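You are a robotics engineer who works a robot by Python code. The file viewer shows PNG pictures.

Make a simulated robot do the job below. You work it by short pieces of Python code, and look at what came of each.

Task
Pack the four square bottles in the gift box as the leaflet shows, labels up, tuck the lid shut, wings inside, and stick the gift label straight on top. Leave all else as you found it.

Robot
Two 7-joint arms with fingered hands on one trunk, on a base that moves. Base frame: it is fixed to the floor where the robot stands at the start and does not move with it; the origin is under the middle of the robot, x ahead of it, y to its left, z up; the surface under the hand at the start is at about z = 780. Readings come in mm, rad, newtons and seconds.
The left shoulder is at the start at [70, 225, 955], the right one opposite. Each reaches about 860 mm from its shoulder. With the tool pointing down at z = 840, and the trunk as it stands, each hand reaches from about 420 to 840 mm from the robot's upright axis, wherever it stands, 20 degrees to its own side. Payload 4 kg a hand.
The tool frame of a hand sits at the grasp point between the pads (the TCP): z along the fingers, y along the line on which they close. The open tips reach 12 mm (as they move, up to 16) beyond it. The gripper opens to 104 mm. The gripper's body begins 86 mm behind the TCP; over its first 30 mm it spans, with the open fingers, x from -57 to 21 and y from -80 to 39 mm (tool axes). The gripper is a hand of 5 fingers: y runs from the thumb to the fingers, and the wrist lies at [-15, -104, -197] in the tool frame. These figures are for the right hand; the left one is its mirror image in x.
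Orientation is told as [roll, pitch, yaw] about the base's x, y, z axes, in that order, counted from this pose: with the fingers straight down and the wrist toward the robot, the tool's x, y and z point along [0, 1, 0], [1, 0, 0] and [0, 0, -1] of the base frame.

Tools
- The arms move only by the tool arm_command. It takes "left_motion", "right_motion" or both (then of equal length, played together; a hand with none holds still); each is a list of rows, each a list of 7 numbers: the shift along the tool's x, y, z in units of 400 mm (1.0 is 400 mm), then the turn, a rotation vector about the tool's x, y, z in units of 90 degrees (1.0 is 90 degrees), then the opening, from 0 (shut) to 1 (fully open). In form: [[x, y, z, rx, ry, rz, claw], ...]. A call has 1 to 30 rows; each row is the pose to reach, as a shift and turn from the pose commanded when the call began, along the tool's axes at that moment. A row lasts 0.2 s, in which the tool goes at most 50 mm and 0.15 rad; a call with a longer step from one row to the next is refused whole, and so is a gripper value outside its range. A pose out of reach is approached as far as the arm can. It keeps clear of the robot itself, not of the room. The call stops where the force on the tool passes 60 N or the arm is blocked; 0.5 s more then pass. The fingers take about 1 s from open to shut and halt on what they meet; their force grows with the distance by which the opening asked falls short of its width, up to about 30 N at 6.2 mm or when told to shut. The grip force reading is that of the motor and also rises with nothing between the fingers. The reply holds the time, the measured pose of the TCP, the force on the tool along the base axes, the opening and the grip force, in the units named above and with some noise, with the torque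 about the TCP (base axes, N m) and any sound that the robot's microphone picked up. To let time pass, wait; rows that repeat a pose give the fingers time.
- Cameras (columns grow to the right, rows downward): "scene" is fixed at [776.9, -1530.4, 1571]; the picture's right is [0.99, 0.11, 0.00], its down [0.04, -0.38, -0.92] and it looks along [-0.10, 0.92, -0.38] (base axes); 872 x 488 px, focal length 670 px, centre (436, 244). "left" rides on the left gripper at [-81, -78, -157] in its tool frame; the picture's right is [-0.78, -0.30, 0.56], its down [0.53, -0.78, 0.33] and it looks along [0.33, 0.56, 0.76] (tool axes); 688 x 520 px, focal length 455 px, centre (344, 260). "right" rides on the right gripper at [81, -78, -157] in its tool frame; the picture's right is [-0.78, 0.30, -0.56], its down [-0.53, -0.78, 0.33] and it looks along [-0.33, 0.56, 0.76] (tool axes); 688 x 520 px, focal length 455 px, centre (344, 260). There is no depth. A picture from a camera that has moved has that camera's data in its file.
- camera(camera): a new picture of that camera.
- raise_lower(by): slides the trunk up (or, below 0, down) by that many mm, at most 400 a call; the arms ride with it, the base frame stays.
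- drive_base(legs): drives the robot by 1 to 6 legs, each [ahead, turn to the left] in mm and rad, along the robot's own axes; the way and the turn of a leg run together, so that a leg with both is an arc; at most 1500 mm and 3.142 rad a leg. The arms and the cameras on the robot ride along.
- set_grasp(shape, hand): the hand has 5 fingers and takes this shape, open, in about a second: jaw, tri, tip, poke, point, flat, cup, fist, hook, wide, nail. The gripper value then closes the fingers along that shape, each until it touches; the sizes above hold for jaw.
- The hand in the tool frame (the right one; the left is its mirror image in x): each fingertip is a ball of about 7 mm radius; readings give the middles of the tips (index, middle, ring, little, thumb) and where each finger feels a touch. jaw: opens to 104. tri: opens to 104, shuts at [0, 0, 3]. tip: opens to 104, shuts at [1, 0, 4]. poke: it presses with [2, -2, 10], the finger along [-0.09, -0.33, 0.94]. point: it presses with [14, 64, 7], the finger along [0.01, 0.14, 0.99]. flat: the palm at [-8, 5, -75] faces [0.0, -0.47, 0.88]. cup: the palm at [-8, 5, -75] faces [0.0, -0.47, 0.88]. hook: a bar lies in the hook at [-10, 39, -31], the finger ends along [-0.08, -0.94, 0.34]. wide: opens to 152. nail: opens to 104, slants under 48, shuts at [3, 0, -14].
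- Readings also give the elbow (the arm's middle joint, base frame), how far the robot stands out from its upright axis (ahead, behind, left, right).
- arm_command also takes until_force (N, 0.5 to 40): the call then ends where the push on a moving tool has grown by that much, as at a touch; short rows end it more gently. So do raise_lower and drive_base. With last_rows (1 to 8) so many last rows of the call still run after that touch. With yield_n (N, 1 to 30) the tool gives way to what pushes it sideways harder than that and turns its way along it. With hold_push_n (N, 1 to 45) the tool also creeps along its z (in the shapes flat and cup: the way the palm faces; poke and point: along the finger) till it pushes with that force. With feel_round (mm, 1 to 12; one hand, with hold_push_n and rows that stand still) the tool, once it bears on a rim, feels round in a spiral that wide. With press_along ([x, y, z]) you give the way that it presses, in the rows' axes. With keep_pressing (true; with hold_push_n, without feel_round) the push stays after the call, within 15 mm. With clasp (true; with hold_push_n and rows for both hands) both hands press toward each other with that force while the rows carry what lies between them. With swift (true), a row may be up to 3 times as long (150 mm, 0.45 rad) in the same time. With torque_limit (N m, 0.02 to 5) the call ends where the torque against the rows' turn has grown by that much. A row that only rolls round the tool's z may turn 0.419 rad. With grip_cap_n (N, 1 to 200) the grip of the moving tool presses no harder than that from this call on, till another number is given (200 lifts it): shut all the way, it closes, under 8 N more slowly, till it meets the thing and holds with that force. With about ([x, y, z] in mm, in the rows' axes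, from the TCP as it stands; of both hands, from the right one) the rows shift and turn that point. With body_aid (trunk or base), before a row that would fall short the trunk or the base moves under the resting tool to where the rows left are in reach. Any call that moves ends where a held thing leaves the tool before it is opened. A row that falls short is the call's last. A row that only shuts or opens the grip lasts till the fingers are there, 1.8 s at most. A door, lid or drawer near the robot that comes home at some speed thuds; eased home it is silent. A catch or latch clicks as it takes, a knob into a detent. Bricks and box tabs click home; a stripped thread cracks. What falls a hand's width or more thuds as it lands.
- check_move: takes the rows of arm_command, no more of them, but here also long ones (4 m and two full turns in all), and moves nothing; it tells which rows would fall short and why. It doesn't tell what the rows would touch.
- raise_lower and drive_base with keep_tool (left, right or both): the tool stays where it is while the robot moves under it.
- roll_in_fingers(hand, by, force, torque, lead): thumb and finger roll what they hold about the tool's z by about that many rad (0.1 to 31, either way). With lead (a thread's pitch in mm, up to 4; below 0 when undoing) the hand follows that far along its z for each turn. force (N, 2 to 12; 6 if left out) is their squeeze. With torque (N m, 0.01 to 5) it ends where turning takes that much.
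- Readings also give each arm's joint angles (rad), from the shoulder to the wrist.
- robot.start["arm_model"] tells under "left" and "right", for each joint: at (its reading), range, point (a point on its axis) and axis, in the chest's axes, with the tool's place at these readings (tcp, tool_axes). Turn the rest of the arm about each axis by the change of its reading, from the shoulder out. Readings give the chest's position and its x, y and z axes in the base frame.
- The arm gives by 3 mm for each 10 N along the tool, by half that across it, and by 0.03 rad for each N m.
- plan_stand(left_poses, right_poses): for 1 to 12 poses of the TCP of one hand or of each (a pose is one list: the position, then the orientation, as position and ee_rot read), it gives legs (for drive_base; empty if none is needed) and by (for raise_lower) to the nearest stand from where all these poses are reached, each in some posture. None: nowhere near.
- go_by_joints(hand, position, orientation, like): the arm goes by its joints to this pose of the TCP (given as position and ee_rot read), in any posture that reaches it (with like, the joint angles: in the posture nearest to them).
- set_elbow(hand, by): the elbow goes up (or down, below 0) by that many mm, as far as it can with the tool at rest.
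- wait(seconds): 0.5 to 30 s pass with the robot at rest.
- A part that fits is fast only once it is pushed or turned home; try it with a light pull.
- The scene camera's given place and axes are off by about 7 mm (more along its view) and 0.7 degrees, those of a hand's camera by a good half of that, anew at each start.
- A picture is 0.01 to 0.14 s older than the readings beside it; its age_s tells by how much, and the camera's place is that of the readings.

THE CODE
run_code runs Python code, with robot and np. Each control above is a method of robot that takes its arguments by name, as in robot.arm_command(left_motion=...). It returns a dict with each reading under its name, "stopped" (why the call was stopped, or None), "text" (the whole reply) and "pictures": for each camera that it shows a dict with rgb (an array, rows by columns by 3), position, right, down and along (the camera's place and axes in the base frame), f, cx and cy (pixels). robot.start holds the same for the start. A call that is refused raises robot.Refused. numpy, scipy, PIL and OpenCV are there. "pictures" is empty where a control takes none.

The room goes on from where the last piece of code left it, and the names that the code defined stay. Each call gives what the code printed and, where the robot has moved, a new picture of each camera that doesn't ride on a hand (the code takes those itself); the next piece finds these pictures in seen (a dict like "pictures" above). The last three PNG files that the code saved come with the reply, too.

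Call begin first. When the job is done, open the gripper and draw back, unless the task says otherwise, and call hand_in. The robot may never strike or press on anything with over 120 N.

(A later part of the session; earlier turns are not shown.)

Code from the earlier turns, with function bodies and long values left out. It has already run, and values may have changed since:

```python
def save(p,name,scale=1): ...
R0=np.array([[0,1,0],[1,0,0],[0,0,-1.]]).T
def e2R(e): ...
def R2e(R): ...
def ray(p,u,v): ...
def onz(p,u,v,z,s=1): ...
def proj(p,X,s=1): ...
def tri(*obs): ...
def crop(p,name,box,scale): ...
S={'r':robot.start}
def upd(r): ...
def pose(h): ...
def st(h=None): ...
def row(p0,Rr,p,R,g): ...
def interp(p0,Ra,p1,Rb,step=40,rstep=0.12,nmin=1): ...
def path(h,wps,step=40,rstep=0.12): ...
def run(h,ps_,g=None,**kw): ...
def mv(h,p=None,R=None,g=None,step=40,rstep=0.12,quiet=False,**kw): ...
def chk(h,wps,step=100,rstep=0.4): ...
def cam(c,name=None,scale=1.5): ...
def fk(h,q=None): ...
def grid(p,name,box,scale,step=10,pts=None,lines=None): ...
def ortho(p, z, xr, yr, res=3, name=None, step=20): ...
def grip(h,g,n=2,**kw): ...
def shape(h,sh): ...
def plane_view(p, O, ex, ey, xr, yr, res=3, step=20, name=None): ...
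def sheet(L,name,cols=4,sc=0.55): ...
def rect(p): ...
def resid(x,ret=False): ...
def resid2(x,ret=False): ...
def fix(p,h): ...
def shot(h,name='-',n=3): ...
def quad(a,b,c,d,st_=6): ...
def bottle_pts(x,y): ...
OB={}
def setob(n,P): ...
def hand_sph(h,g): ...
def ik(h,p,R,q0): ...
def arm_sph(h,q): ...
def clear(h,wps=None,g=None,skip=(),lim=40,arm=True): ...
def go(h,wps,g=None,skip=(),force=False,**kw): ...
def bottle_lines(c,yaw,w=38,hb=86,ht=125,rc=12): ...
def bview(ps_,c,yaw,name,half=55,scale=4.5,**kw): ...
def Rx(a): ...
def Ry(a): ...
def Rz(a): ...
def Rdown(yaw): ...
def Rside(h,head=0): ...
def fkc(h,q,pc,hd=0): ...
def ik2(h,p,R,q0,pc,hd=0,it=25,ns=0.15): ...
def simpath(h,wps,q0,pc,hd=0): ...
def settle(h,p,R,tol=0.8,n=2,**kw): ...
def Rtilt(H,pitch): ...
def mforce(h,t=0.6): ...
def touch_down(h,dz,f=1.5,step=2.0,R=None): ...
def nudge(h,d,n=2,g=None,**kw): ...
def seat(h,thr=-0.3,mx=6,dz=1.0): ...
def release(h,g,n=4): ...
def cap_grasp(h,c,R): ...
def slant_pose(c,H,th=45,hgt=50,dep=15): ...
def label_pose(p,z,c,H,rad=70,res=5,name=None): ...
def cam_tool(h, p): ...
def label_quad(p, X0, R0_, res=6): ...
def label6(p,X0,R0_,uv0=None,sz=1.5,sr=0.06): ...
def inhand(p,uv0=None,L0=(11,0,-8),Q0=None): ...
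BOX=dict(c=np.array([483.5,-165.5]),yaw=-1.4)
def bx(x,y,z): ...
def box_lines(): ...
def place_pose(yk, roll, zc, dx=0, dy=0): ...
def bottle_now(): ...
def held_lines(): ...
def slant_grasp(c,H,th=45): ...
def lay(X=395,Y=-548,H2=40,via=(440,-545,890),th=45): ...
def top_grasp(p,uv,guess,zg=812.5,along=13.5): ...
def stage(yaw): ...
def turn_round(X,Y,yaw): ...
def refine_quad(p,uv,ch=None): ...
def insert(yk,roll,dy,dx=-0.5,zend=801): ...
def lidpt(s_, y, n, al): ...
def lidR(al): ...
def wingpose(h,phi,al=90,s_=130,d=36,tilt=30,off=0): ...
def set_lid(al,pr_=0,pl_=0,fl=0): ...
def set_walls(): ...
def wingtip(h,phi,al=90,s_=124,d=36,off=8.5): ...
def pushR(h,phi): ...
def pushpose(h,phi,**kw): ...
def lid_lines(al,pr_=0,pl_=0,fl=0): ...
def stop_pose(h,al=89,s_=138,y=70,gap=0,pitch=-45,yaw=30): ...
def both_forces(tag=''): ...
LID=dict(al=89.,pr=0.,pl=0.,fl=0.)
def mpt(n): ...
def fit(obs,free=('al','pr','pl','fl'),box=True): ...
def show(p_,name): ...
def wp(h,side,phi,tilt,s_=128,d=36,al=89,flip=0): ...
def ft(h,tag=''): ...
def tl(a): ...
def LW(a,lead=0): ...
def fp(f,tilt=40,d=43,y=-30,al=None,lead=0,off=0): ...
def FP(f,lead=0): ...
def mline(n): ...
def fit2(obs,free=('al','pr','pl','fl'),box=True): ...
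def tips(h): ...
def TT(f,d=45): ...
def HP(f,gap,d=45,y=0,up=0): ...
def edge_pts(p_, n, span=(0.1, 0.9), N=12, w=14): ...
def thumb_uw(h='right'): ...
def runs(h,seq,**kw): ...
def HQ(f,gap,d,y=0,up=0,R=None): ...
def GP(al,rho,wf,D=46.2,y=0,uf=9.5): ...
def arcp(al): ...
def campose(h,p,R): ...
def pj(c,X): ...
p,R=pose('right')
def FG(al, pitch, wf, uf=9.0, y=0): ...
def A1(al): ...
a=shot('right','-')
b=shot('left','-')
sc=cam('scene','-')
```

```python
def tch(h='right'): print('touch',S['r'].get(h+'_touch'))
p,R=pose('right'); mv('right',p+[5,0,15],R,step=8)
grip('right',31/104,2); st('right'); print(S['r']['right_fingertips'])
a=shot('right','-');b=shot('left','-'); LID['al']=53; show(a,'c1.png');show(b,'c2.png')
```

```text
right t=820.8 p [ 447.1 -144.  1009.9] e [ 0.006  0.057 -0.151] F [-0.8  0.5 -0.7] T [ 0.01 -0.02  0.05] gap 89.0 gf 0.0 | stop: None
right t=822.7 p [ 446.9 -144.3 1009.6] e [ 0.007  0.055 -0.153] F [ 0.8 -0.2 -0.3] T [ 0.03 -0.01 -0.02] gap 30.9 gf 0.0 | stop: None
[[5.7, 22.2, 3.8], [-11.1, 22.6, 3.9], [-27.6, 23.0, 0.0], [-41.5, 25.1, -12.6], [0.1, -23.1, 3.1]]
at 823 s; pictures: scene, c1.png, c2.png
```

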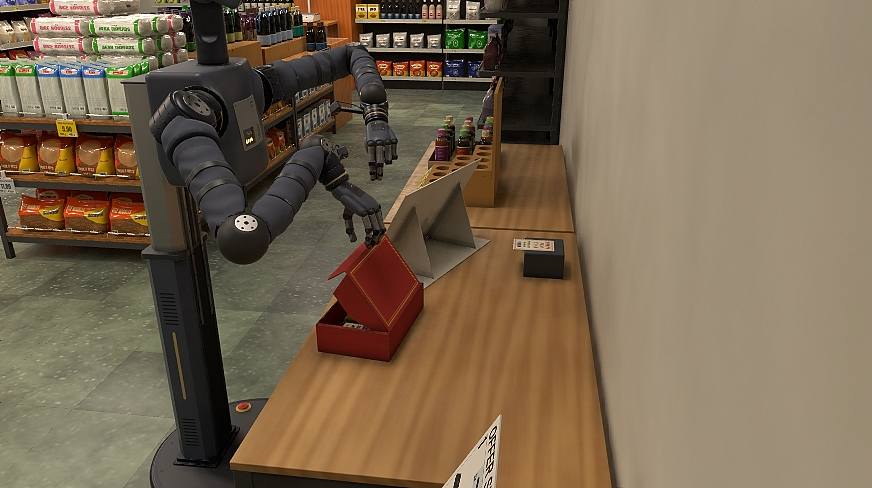

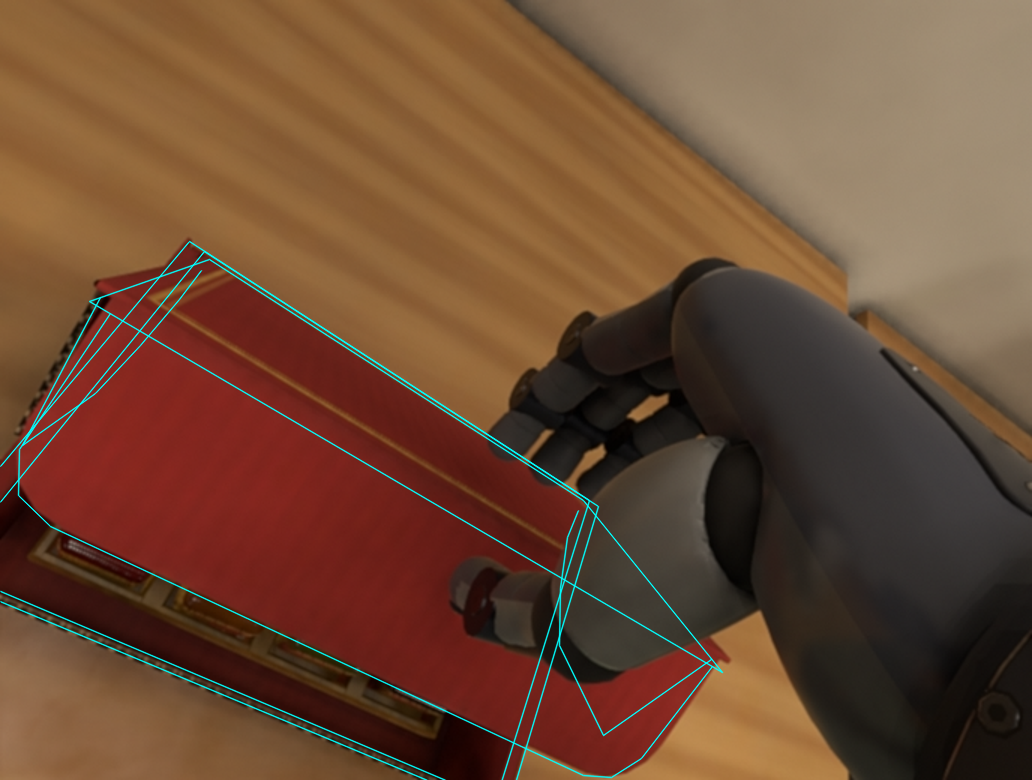

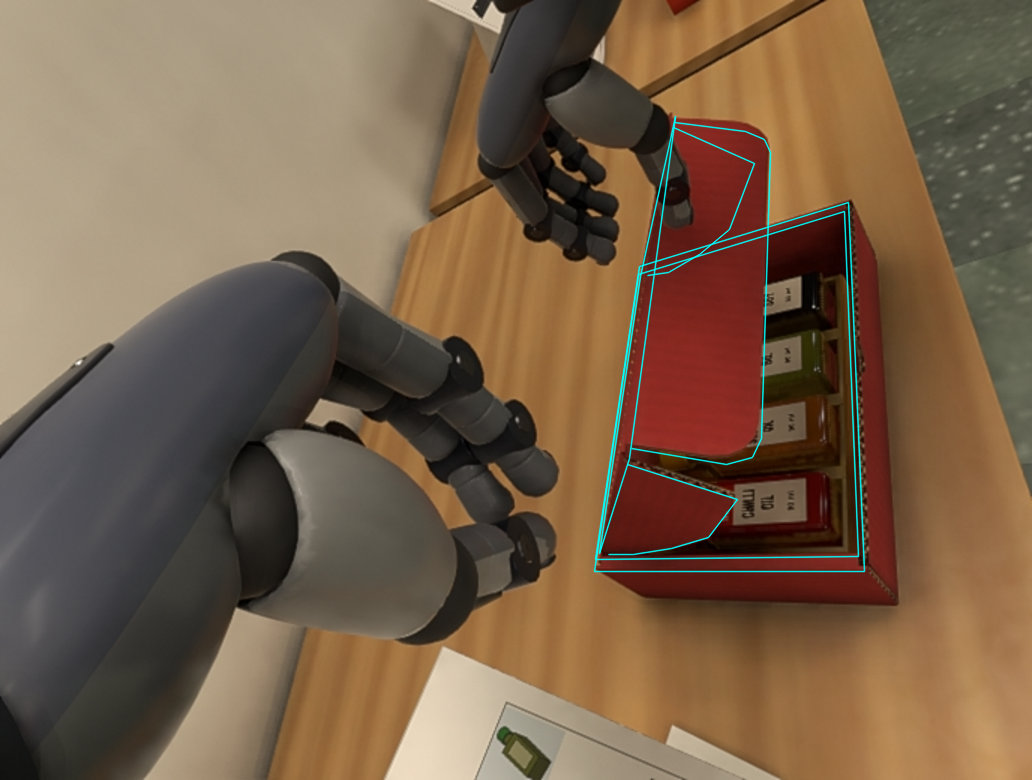

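```python
t0=tips('right'); C0=(t0[0]+t0[1])/2; C0[0]=0
def FG(al,pitch,wf,uf=9.0,y=0):
    R=Rz(BOX['yaw'])@Ry(pitch)@R0
    return lidpt(164+wf,y,uf,al)-R@C0,R
def A2(al,rho,wf): return FG(al,al-90+rho,wf)
W=[FG(54,0,-16,24),A2(54,36,-16),A2(48,36,-16),A2(42,36,-16),A2(36,32,-15.4),A2(33,26,-14.5),A2(31,19,-13.5),A2(30,12,-12.5)]
print(chk('right',W+[A2(al,12,-12.5) for al in (25,20,17)]))
run('right',path('right',W[:4],8,0.05)); st('right'); tch()
run('right',path('right',W[4:],5,0.04)); st('right'); tch()
LID['al']=30;thumb_uw();LID['fl']=107
a=shot('right','-');b=shot('left','-'); show(a,'c1.png');show(b,'c2.png')
sc=cam('scene','-'); crop(sc,'c3.png',(290,230,450,380),6)
```

```text
every row is in reach
right fingertips at the last pose, as now bent (base frame): [[406.0, -134.0, 903.0], [404.0, -151.0, 904.0], [398.0, -167.0, 906.0], [386.0, -180.0, 913.0], [383.0, -137.0, 864.0]]
right t=825.6 p [ 421.3 -143.9  955.4] e [-0.007 -0.207 -0.152] F [-0.5 -0.3  0.5] T [0.03 0.   0.02] gap 29.5 gf 0.2 | stop: None
touch [[6.1, 18.1, 8.1], None, None, None, [-0.3, -18.5, 9.4]]
right t=829.4 p [ 401.2 -137.2  919.7] e [ 0.001 -0.842 -0.146] F [-2.4  0.5  1.6] T [ 0.02  0.07 -0.04] gap 31.6 gf 0.0 | stop: None
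touch [None, None, None, None, [-3.1, -23.3, 9.8]]
thumb u,w 36.2 -0.5 d 35.2 f 104.4 | finger u,w -7.9 -10.7
at 829 s; pictures: scene, c1.png, c2.png, c3.png
```

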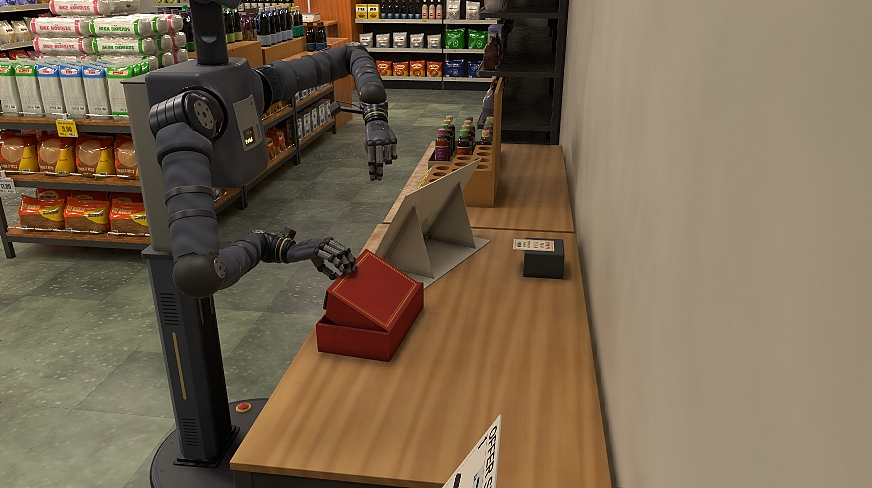

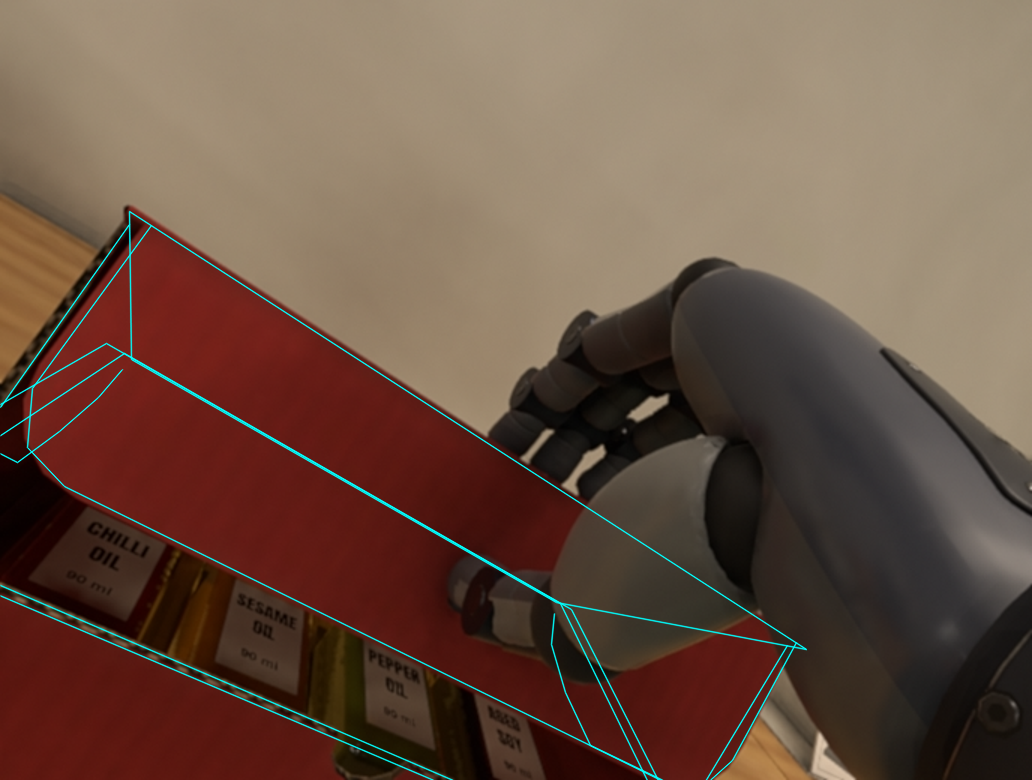

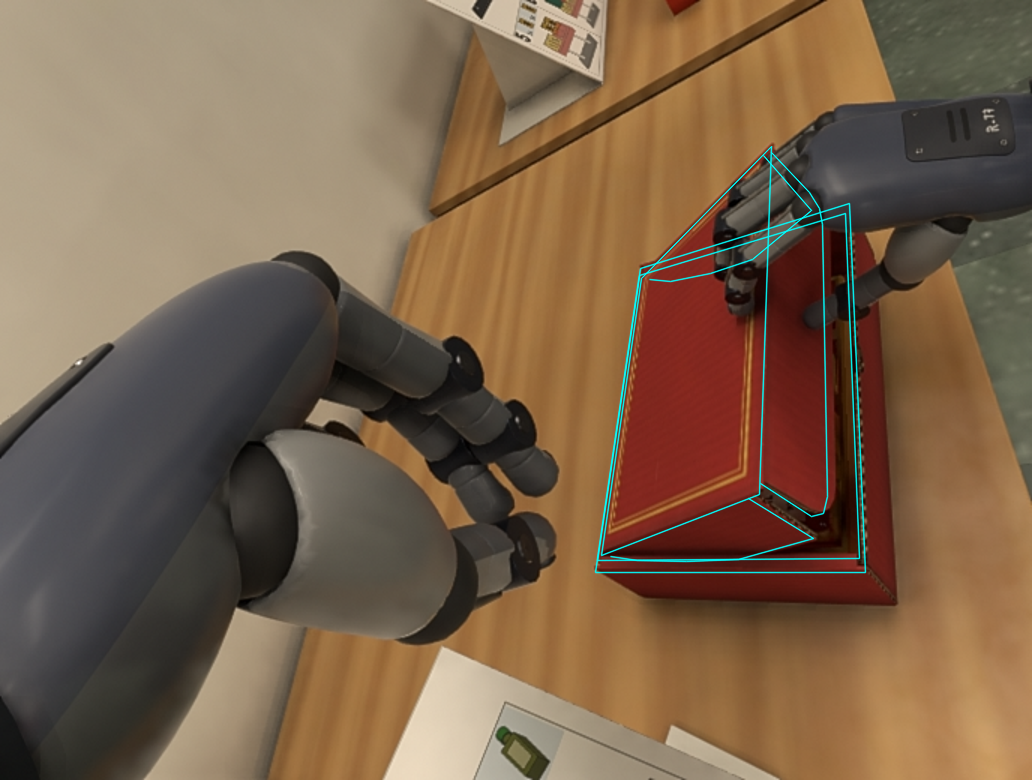

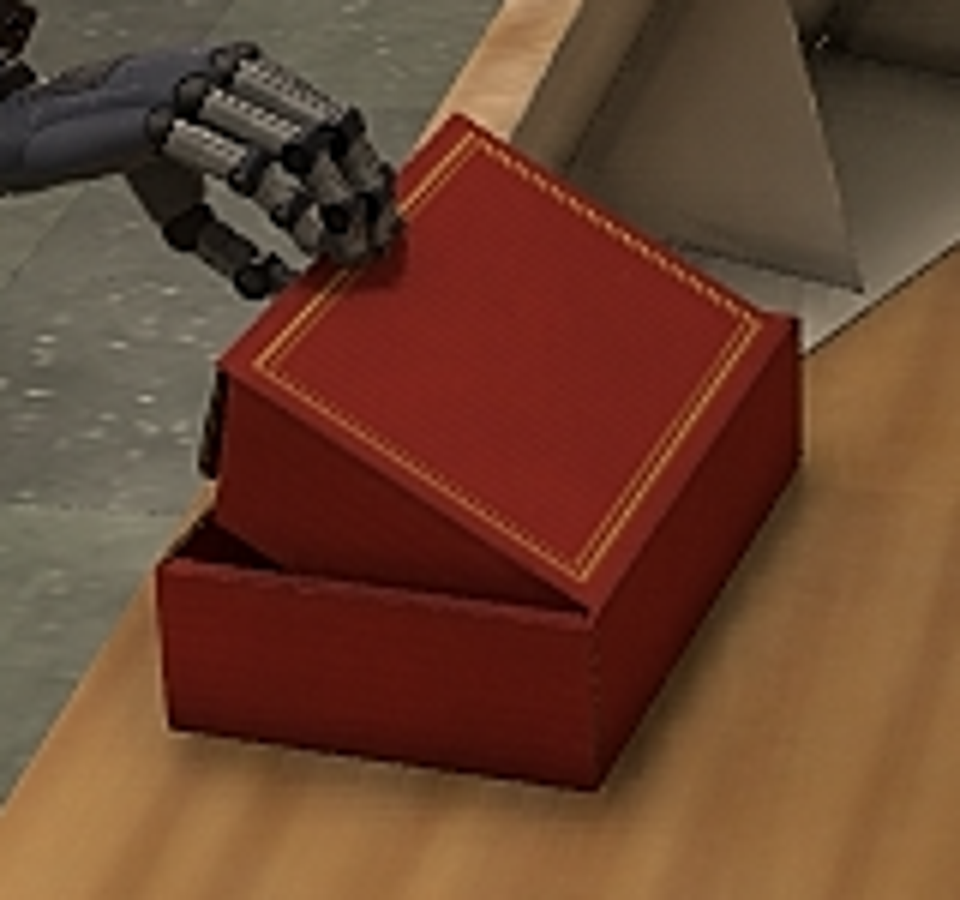

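```python
run('right',path('right',[A2(28,12,-13.3),A2(26,12,-13.8),A2(23,12,-13.8)],4,0.04),until_force=4); st('right'); tch()
LID['al']=23;thumb_uw();LID['fl']=106
a=shot('right','-');b=shot('left','-'); show(a,'c1.png');crop(b,'c2.png',(470,120,630,420),3.3)
sc=cam('scene','-'); crop(sc,'c3.png',(290,230,450,380),6)
```

```text
right t=831.1 p [ 397.5 -137.1  901.1] e [-0.006 -0.957 -0.151] F [-2.7  0.8  1.7] T [ 0.04  0.05 -0.01] gap 31.4 gf 0.0 | stop: None
touch [None, None, None, None, [0.0, -20.9, 8.6]]
thumb u,w 34.9 -3.8 d 34.1 f 110.3 | finger u,w -9.1 -14.2
at 831 s; pictures: scene, c1.png, c2.png, c3.png
```

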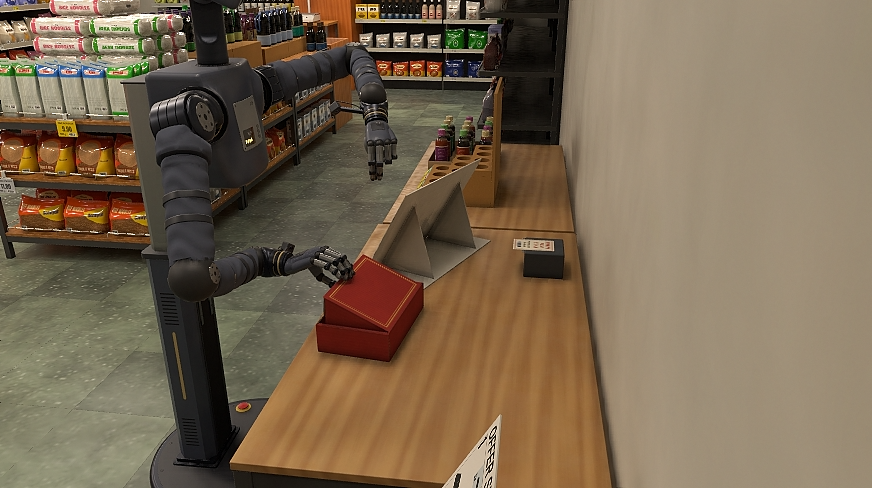

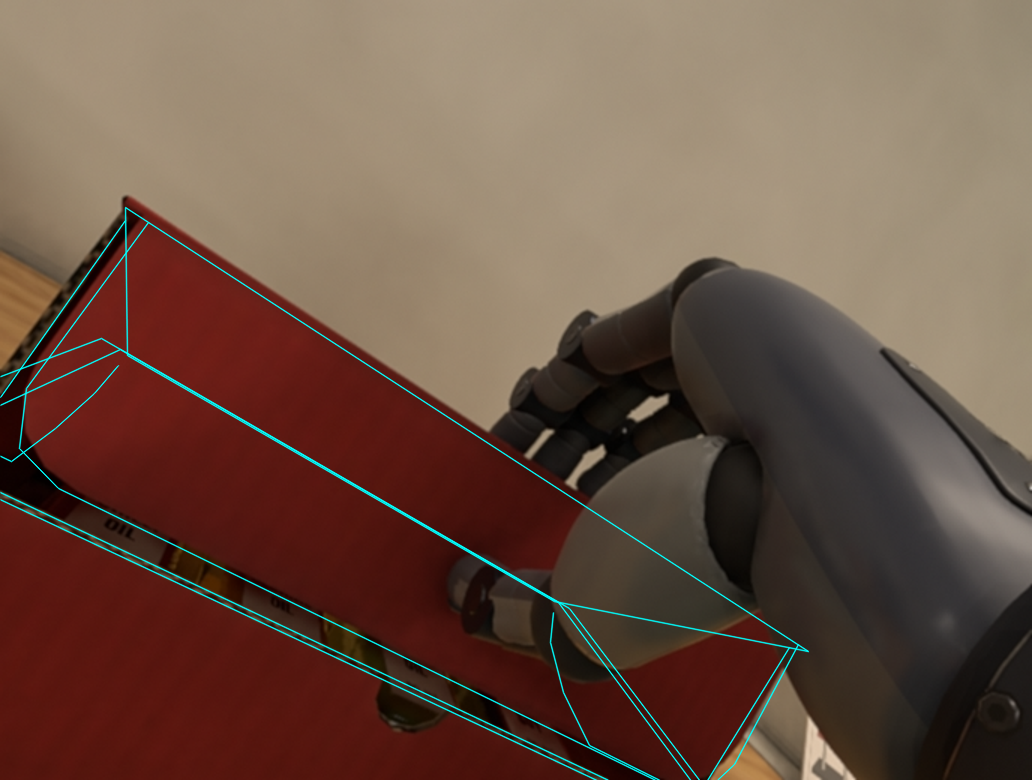

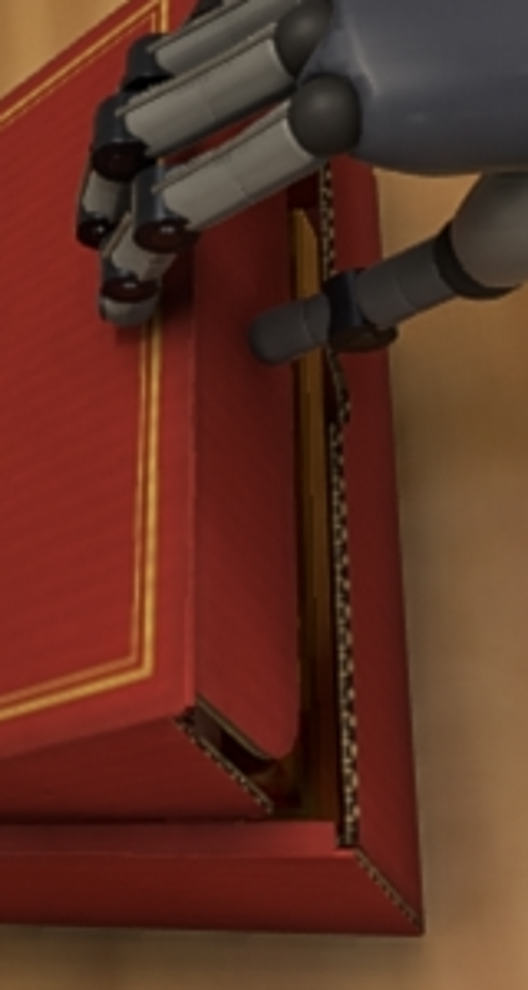

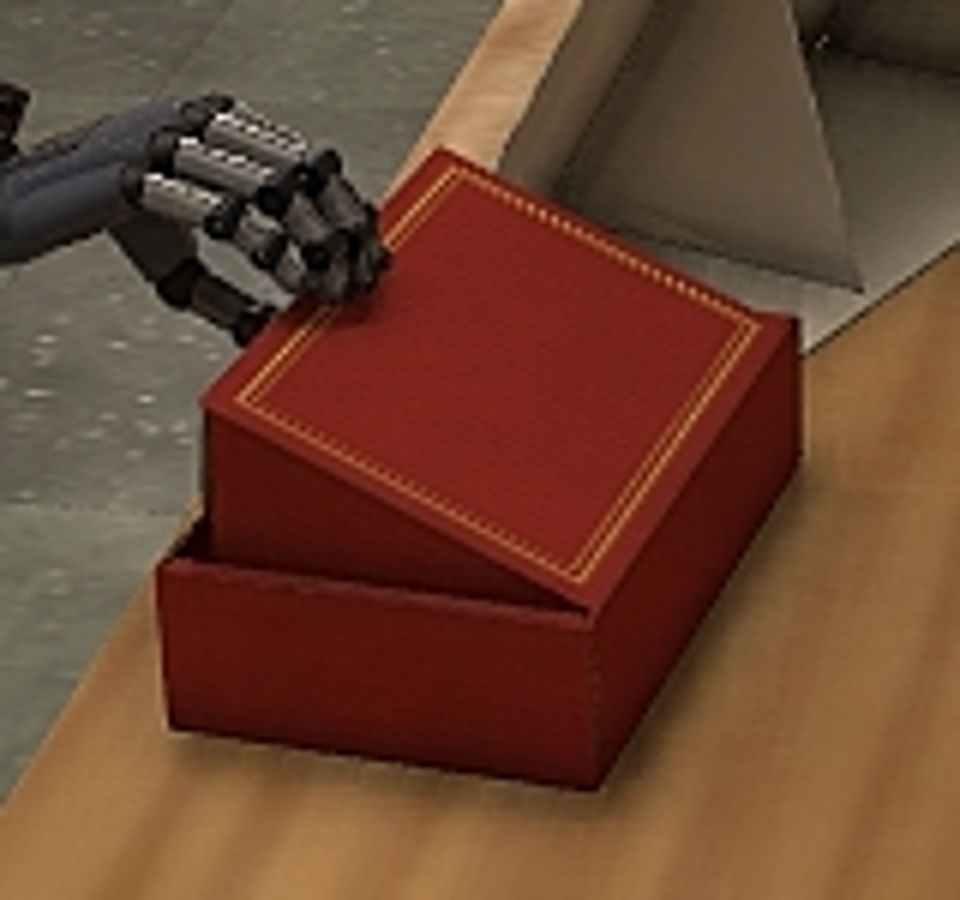

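```python
r=run('right',path('right',[A2(20,12,-13.3),A2(17,13,-13.0)],4,0.04),until_force=4); st('right'); tch()
W=[A2(17,22,-14.3),A2(17,32,-15.8),A2(16,42,-17.3),A2(13,52,-18.8),A2(9,62,-20.3),A2(5,70,-21.5)]
print(chk('right',W+[A2(-1,76,-22.4)]))
if not r['stopped']:
    r=run('right',path('right',W[:3],4,0.05)); st('right'); tch()
    LID['al']=16;LID['fl']=99
    a=shot('right','-');b=shot('left','-'); show(a,'c1.png');crop(b,'c2.png',(470,120,630,420),3.3)
```

```text
right t=832.8 p [ 391.6 -135.6  884.7] e [ 0.009 -1.047 -0.161] F [-2.7  0.1  1.2] T [ 0.01  0.08 -0.01] gap 32.5 gf 0.0 | stop: None
touch [[5.6, 16.4, 5.1], [-11.4, 16.3, 5.3], None, None, [-2.2, -22.7, 10.3]]
every row is in reach
right fingertips at the last pose, as now bent (base frame): [[407.0, -134.0, 856.0], [406.0, -151.0, 856.0], [402.0, -166.0, 860.0], [399.0, -181.0, 872.0], [362.0, -133.0, 845.0]]
right t=835.7 p [ 388.3 -137.1  891. ] e [-0.005 -0.561 -0.148] F [0.7 0.4 1.3] T [-0.02 -0.01 -0.01] gap 32.0 gf 0.1 | stop: None
touch [[6.2, 17.7, 7.7], [-13.2, 20.4, 9.7], None, None, None]
at 836 s; pictures: scene, c1.png, c2.png
```

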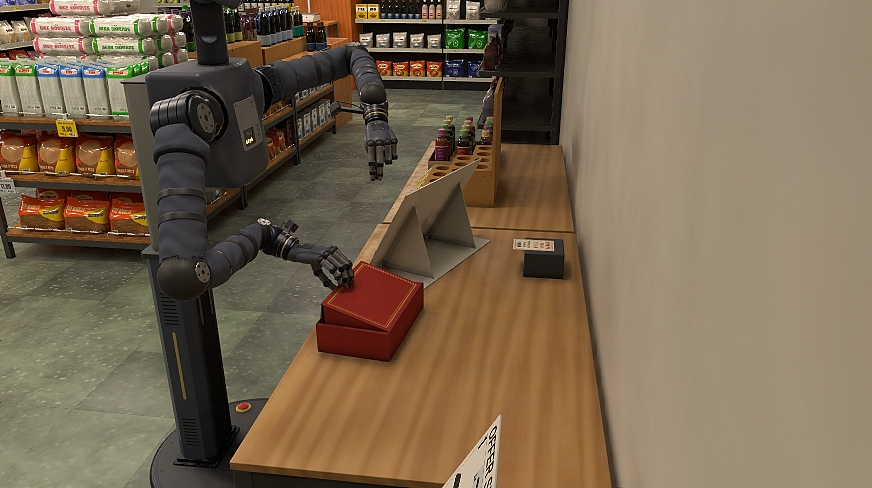

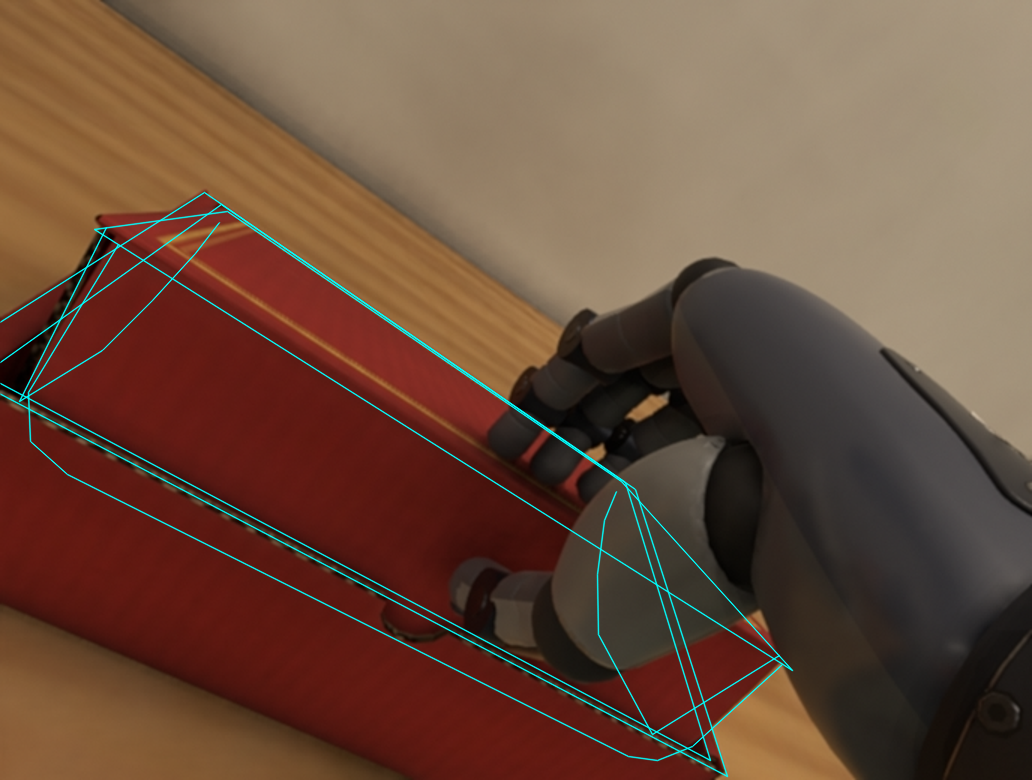

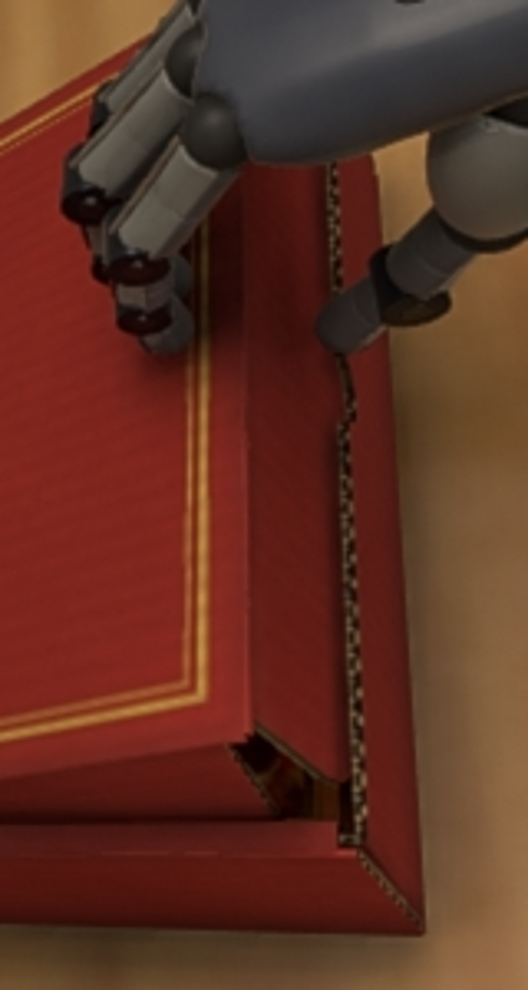

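```python
r=run('right',path('right',W[3:],4,0.05),until_force=6); st('right'); tch()
def snd(r):
    for l in r['text'].split('\n'):
        if any(w in l.lower() for w in ('sound','click','micro','heard','thud')): print('SOUND>',l)
snd(r)
if not r['stopped']:
    for al in (3,1.5,0,-1.5):
        r=run('right',path('right',[A2(al,75-al,-22)],2,0.05),until_force=6); st('right'); snd(r)
        if r['stopped']: break
LID['al']=0;LID['fl']=90
a=shot('right','c1.png');b=shot('left','-'); crop(b,'c2.png',(380,100,630,420),3.1)
```

```text
right t=838.0 p [ 385.1 -136.   870. ] e [ 0.003 -0.266 -0.151] F [-0.1 -0.1  1.5] T [-0.02 -0.03 -0.01] gap 29.5 gf 0.1 | stop: None
touch [None, [-11.4, 20.3, 11.8], None, None, None]
right t=839.0 p [ 383.8 -134.3  863. ] e [ 0.002 -0.257 -0.151] F [0.1 1.1 0.3] T [ 0.   -0.03  0.01] gap 30.2 gf 0.1 | stop: None
right t=839.7 p [ 382.7 -136.3  860. ] e [ 0.002 -0.257 -0.151] F [-0.3 -0.3  1.4] T [-0.02 -0.01  0.03] gap 30.4 gf 0.0 | stop: None
right t=840.6 p [ 383.5 -135.   857.4] e [-0.003 -0.269 -0.149] F [-0.8  1.   1.7] T [-0.02  0.01  0.01] gap 30.7 gf 0.0 | stop: None
right t=841.7 p [ 383.8 -135.6  854.2] e [ 0.001 -0.259 -0.16 ] F [-1.4 -0.9  0.5] T [-0.01 -0.03 -0.02] gap 29.8 gf 0.1 | stop: None
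at 842 s; pictures: scene, c1.png, c2.png
```

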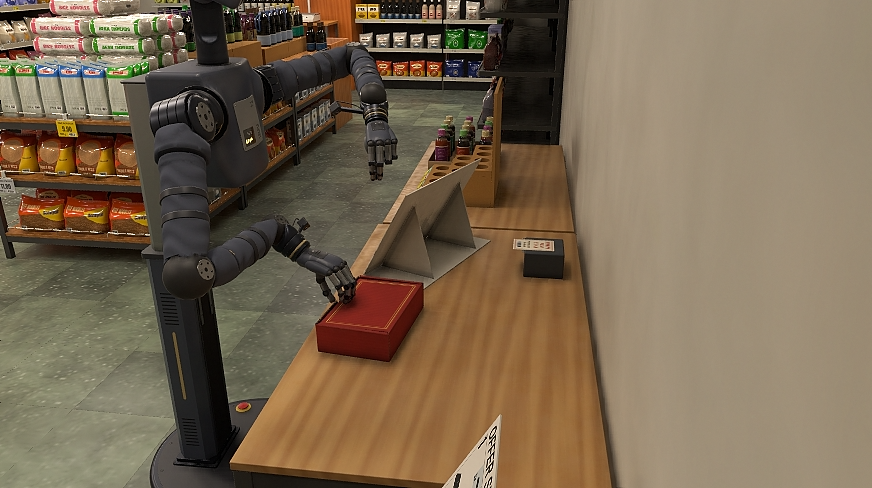

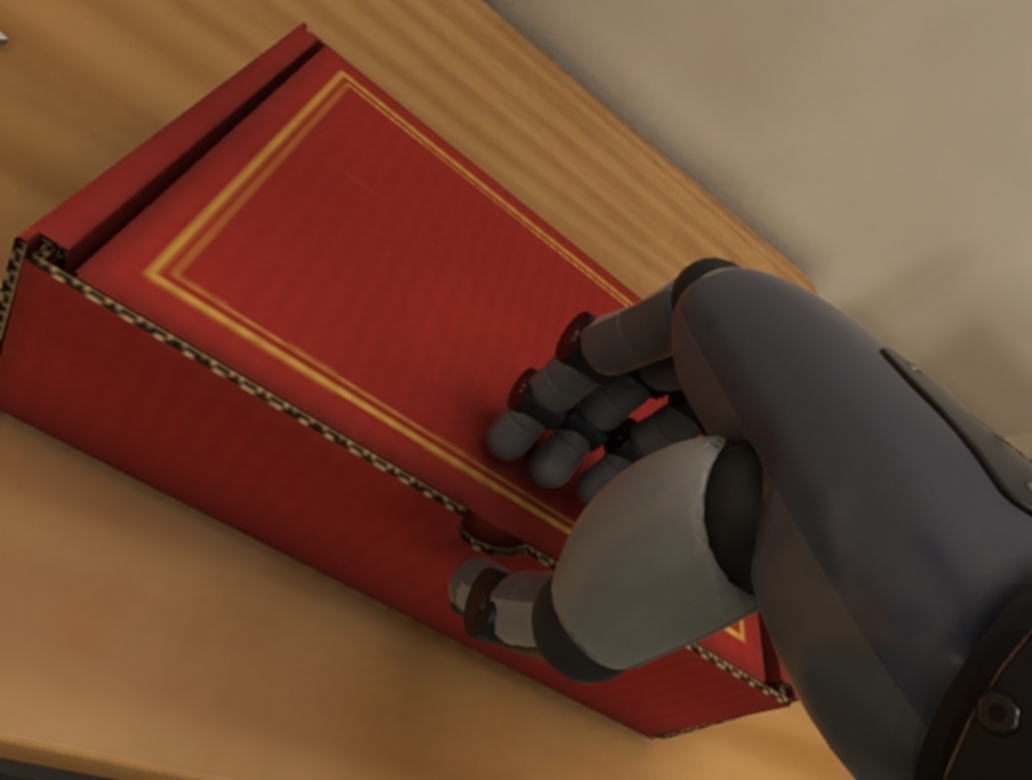

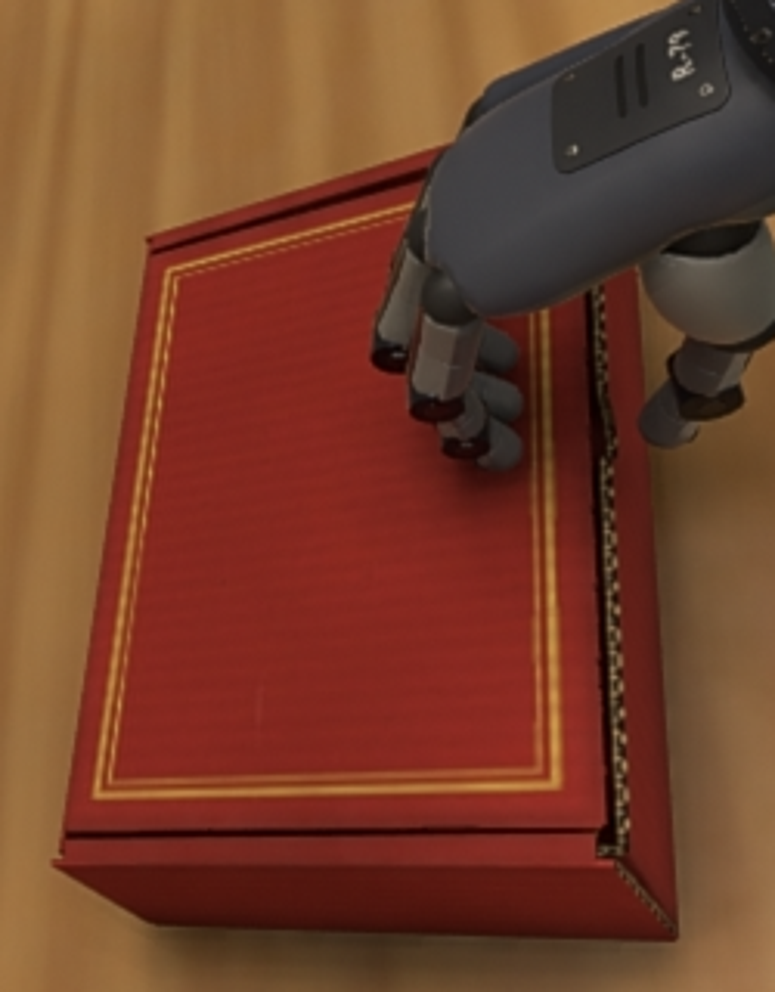

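```python
p,R=pose('right')
r=run('right',path('right',[(p+[0,0,-7],R)],1.5,0.05),until_force=5); st('right'); snd(r); tch()
print([k for k in r if 'sound' in k or 'mic' in k])
r=upd(robot.wait(seconds=1.0)); st('right'); snd(r); print(r.get('right_mean force'))
p,R=pose('right')
for dz in (5,10,18,30,45):
    r=run('right',path('right',[(p+[0,0,dz],R)],3,0.05)); st('right'); snd(r); tch()
a=shot('right','c1.png');b=shot('left','-'); crop(b,'c2.png',(380,100,630,420),3.1)
```

```text
right t=842.9 p [ 384.1 -135.7  853.7] e [ 0.003 -0.266 -0.16 ] F [-0.7  0.4  1.5] T [-0.03 -0.05 -0.04] gap 30.1 gf 0.1 | stop: stopped in row 3 (right hand): the force on the tool changed by as much as was asked; the commanded pose now lies on the row's line, as far along as the tool got
touch [None, [-9.0, 21.0, 12.1], None, None, None]
[]
right t=843.9 p [ 384.2 -135.6  853.7] e [ 0.003 -0.266 -0.16 ] F [-0.7 -0.7  2.9] T [-0.01 -0.04 -0.01] gap 30.1 gf 0.1 | stop: None
[-0.41, -0.18, 1.93]
right t=844.5 p [ 383.5 -133.9  858.1] e [ 0.004 -0.264 -0.158] F [0.1 0.3 0.4] T [-0.03 -0.02 -0.02] gap 30.6 gf 0.1 | stop: None
touch None
right t=845.2 p [ 382.7 -135.7  862.7] e [ 0.002 -0.261 -0.16 ] F [-0.8 -0.4 -0.1] T [ 0.01 -0.03  0.01] gap 30.1 gf 0.1 | stop: None
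touch None
right t=846.5 p [ 385.6 -136.3  873.3] e [ 0.002 -0.263 -0.16 ] F [ 0.4 -0.3 -1.1] T [ 0.    0.   -0.01] gap 30.1 gf 0.2 | stop: None
touch None
right t=847.8 p [ 384.5 -135.9  882.9] e [ 0.002 -0.263 -0.16 ] F [ 0.8 -1.   0.2] T [-0.04  0.04  0.02] gap 30.1 gf 0.0 | stop: None
touch None
right t=849.3 p [ 383.4 -135.   897.9] e [ 0.004 -0.271 -0.159] F [-0.3  0.8 -0.6] T [ 0.02 -0.01  0.01] gap 30.1 gf 0.0 | stop: None
touch None
at 849 s; pictures: scene, c1.png, c2.png
```

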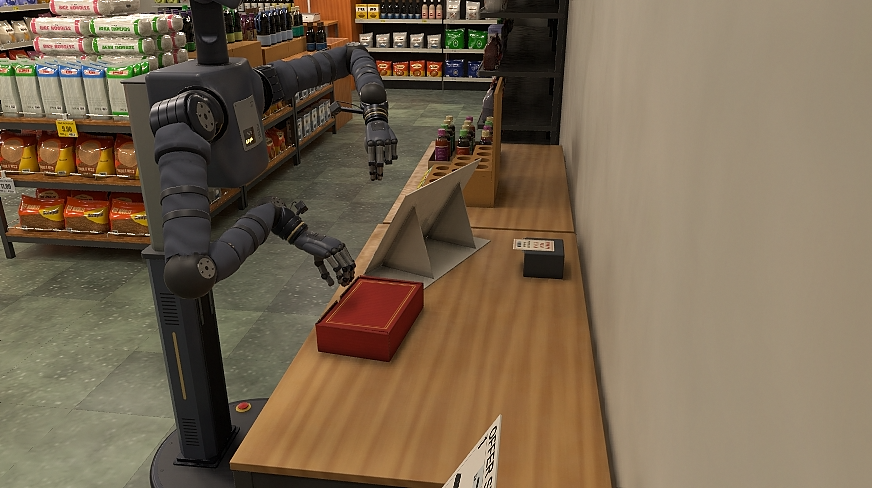

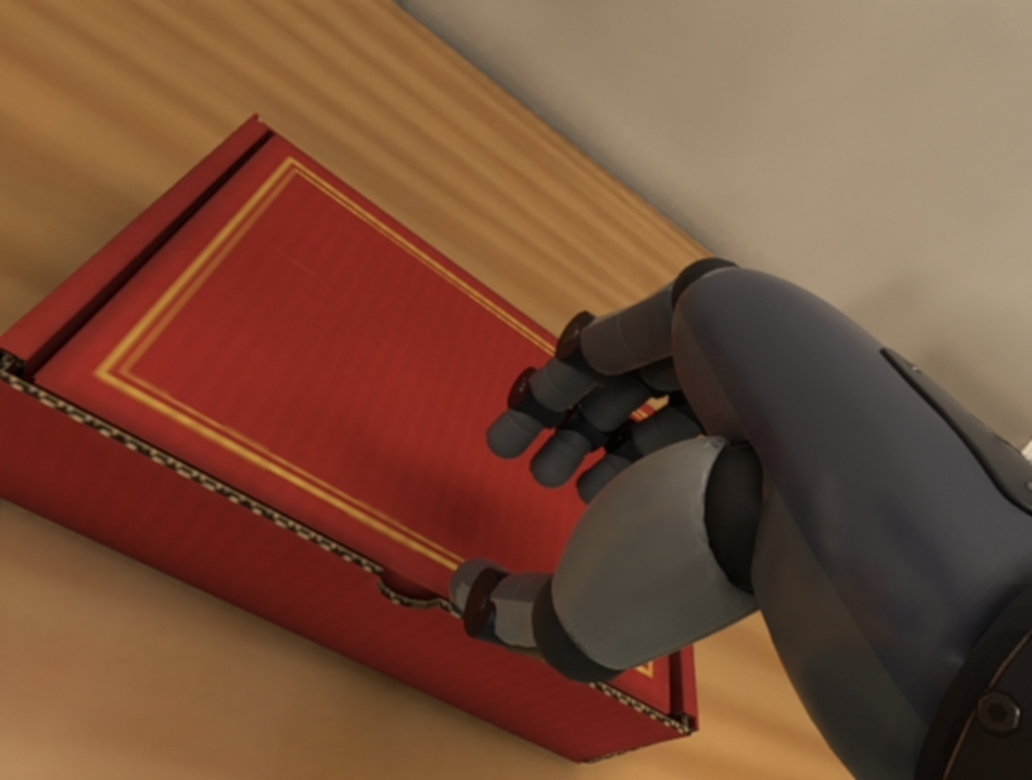

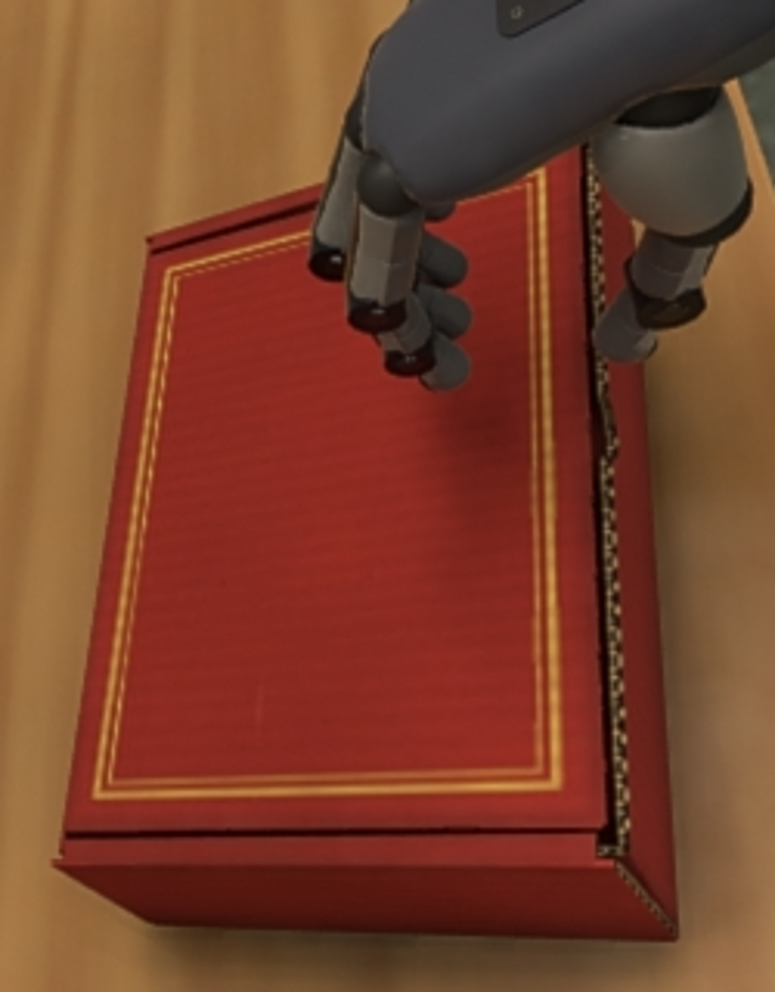

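```python
LID.update(al=-0.5,fl=90); set_lid(-0.5,91,91,90)
print({k:(v.data.min(0).round(),v.data.max(0).round()) for k,v in OB.items()})
P,R=(730,40,950),Rz(35)@Ry(-20)@R0
c=campose('right',np.array(P,float),R);print(c['position'].round(),[tuple(map(int,pj(c,X))) for X in [(840,165,848),(840,235,848),(940,165,848),(940,235,848),(865,150,780)]])
for P,R in [((730,40,950),Rz(20)@Ry(-20)@R0),((730,20,950),Rz(10)@Ry(-20)@R0),((750,20,920),Rz(15)@Ry(-25)@R0)]:
    c=campose('right',np.array(P,float),R);print(c['position'].round(),[tuple(map(int,pj(c,X))) for X in [(840,165,848),(840,235,848),(940,165,848),(940,235,848),(865,150,780)]])
    W=[([430,-160,980],Rz(-5)@Ry(-15)@R0),([620,-150,970],Rz(10)@Ry(-20)@R0),(P,R)]
    print(chk('right',W).split('\n')[0]);clear('right',W,lim=90)
```

```text
{'lid': (array([ 365., -281.,  788.]), array([564., -15., 850.])), 'walls': (array([ 360., -294.,  780.]), array([569.,  -2., 850.])), 'easel': (array([377.,  59., 781.]), array([ 720.,  515., 1048.])), 'table': (array([ 330., -640.,  710.]), array([985., 540., 780.])), 'wall': (array([ 975., -700.,  780.]), array([ 990.,  600., 1500.])), 'wingR': (array([ 373., -281.,  791.]), array([ 525., -258.,  850.])), 'wingL': (array([410., -39., 791.]), array([562., -16., 850.]))}
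[ 580.   34. 1071.] [(360, 336), (290, 236), (471, 314), (410, 233), (346, 419)]
[ 583.   73. 1071.] [(280, 307), (176, 203), (386, 258), (304, 176), (274, 389)]
every row is in reach
clear: {('hand', 'lid'): (54.7, 'wp', 0, 'sph', 15), ('hand', 'walls'): (53.0, 'wp', 0, 'sph', 15), ('hand', 'easel'): (52.1, 'wp', 17, 'sph', 24), ('arm', 'easel'): (89.9, 'wp', 18, 'sph', 23)} ikerr 0.0 elbow [ 373. -263. 1109.] q [ 0.98  0.17 -1.18  1.18  0.27 -0.78  0.83]
[ 591.   78. 1071.] [(183, 266), (46, 159), (293, 202), (190, 116), (189, 353)]
every row is in reach
clear: {('hand', 'lid'): (54.7, 'wp', 0, 'sph', 15), ('hand', 'walls'): (53.0, 'wp', 0, 'sph', 15), ('hand', 'easel'): (56.0, 'wp', 16, 'sph', 24), ('arm', 'easel'): (79.5, 'wp', 17, 'sph', 23)} ikerr 0.0 elbow [ 367. -259. 1100.] q [ 0.95  0.16 -1.14  1.22  0.11 -0.93  0.99]
[ 597.   63. 1029.] [(198, 263), (62, 147), (316, 218), (215, 129), (197, 368)]
every row is in reach
clear: {('hand', 'lid'): (54.7, 'wp', 0, 'sph', 15), ('hand', 'walls'): (53.0, 'wp', 0, 'sph', 15), ('hand', 'easel'): (59.4, 'wp', 16, 'sph', 24), ('arm', 'easel'): (89.0, 'wp', 18, 'sph', 23)} ikerr 0.0 elbow [ 360. -256. 1089.] q [ 0.91  0.15 -1.15  1.08  0.02 -0.68  1.  ]
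at 849 s; pictures: scene
```

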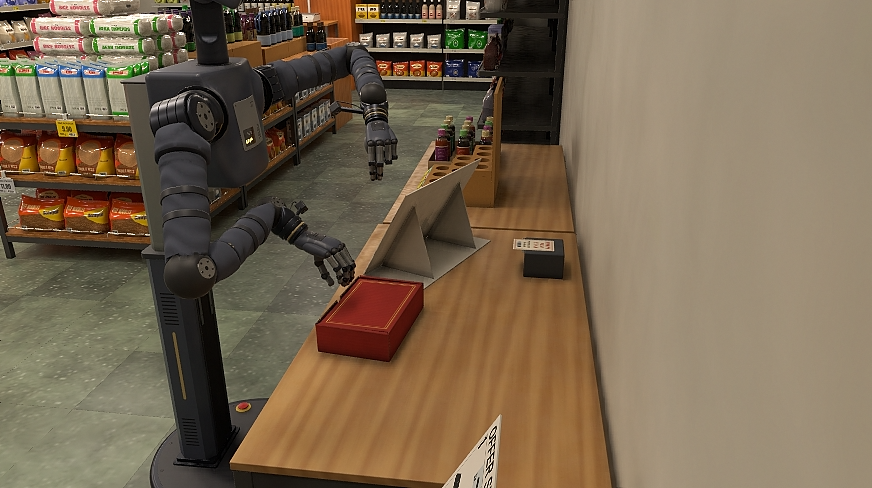

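```python
W=[([460,80,1170],Rz(-65)@Ry(-10)@R0),([560,230,1200],Rz(-35)@Ry(-10)@R0),([680,230,1150],Rz(-20)@Ry(-10)@R0)]
clear('left',W,lim=90); r=go('left',W)
lab4=shot('left','c1.png')
W=[([430,-160,980],Rz(-5)@Ry(-15)@R0),([620,-150,970],Rz(10)@Ry(-20)@R0),((760,20,920),Rz(28)@Ry(-25)@R0)]
clear('right',W,lim=90); r=go('right',W)
lab5=shot('right','c2.png')
```

```text
clear: {('hand', 'easel'): (85.4, 'wp', 0, 'sph', 4)} ikerr 0.0 elbow [ 305.  471. 1356.] q [ 1.93  0.9  -1.95  1.64  1.41 -0.71  0.53]
left t=852.2 p [ 678.3  232.3 1150.7] e [ 0.001 -0.174 -0.349] F [ 0.8 -0.5  0.1] T [ 0.01 -0.03  0.02] gap 2.5 gf 0.1 | stop: None
clear: {} ikerr 0.0 elbow [ 304.  472. 1357.] q [ 1.94  0.9  -1.96  1.64  1.41 -0.7   0.53]
clear: {('hand', 'lid'): (55.9, 'wp', 0, 'sph', 15), ('hand', 'walls'): (54.2, 'wp', 0, 'sph', 15), ('hand', 'easel'): (80.0, 'wp', 16, 'sph', 24)} ikerr 0.0 elbow [ 376. -272. 1117.] q [ 1.01  0.2  -1.28  0.99  0.41 -0.4   0.71]
right t=855.7 p [761.8  19.8 917.9] e [-0.004 -0.435  0.492] F [-0.1  0.8  0.1] T [-0.02 -0.01 -0.01] gap 30.1 gf 0.0 | stop: None
clear: {} ikerr 0.0 elbow [ 377. -270. 1116.] q [ 1.01  0.2  -1.28  0.98  0.4  -0.41  0.71]
at 856 s; pictures: scene, c1.png, c2.png
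```

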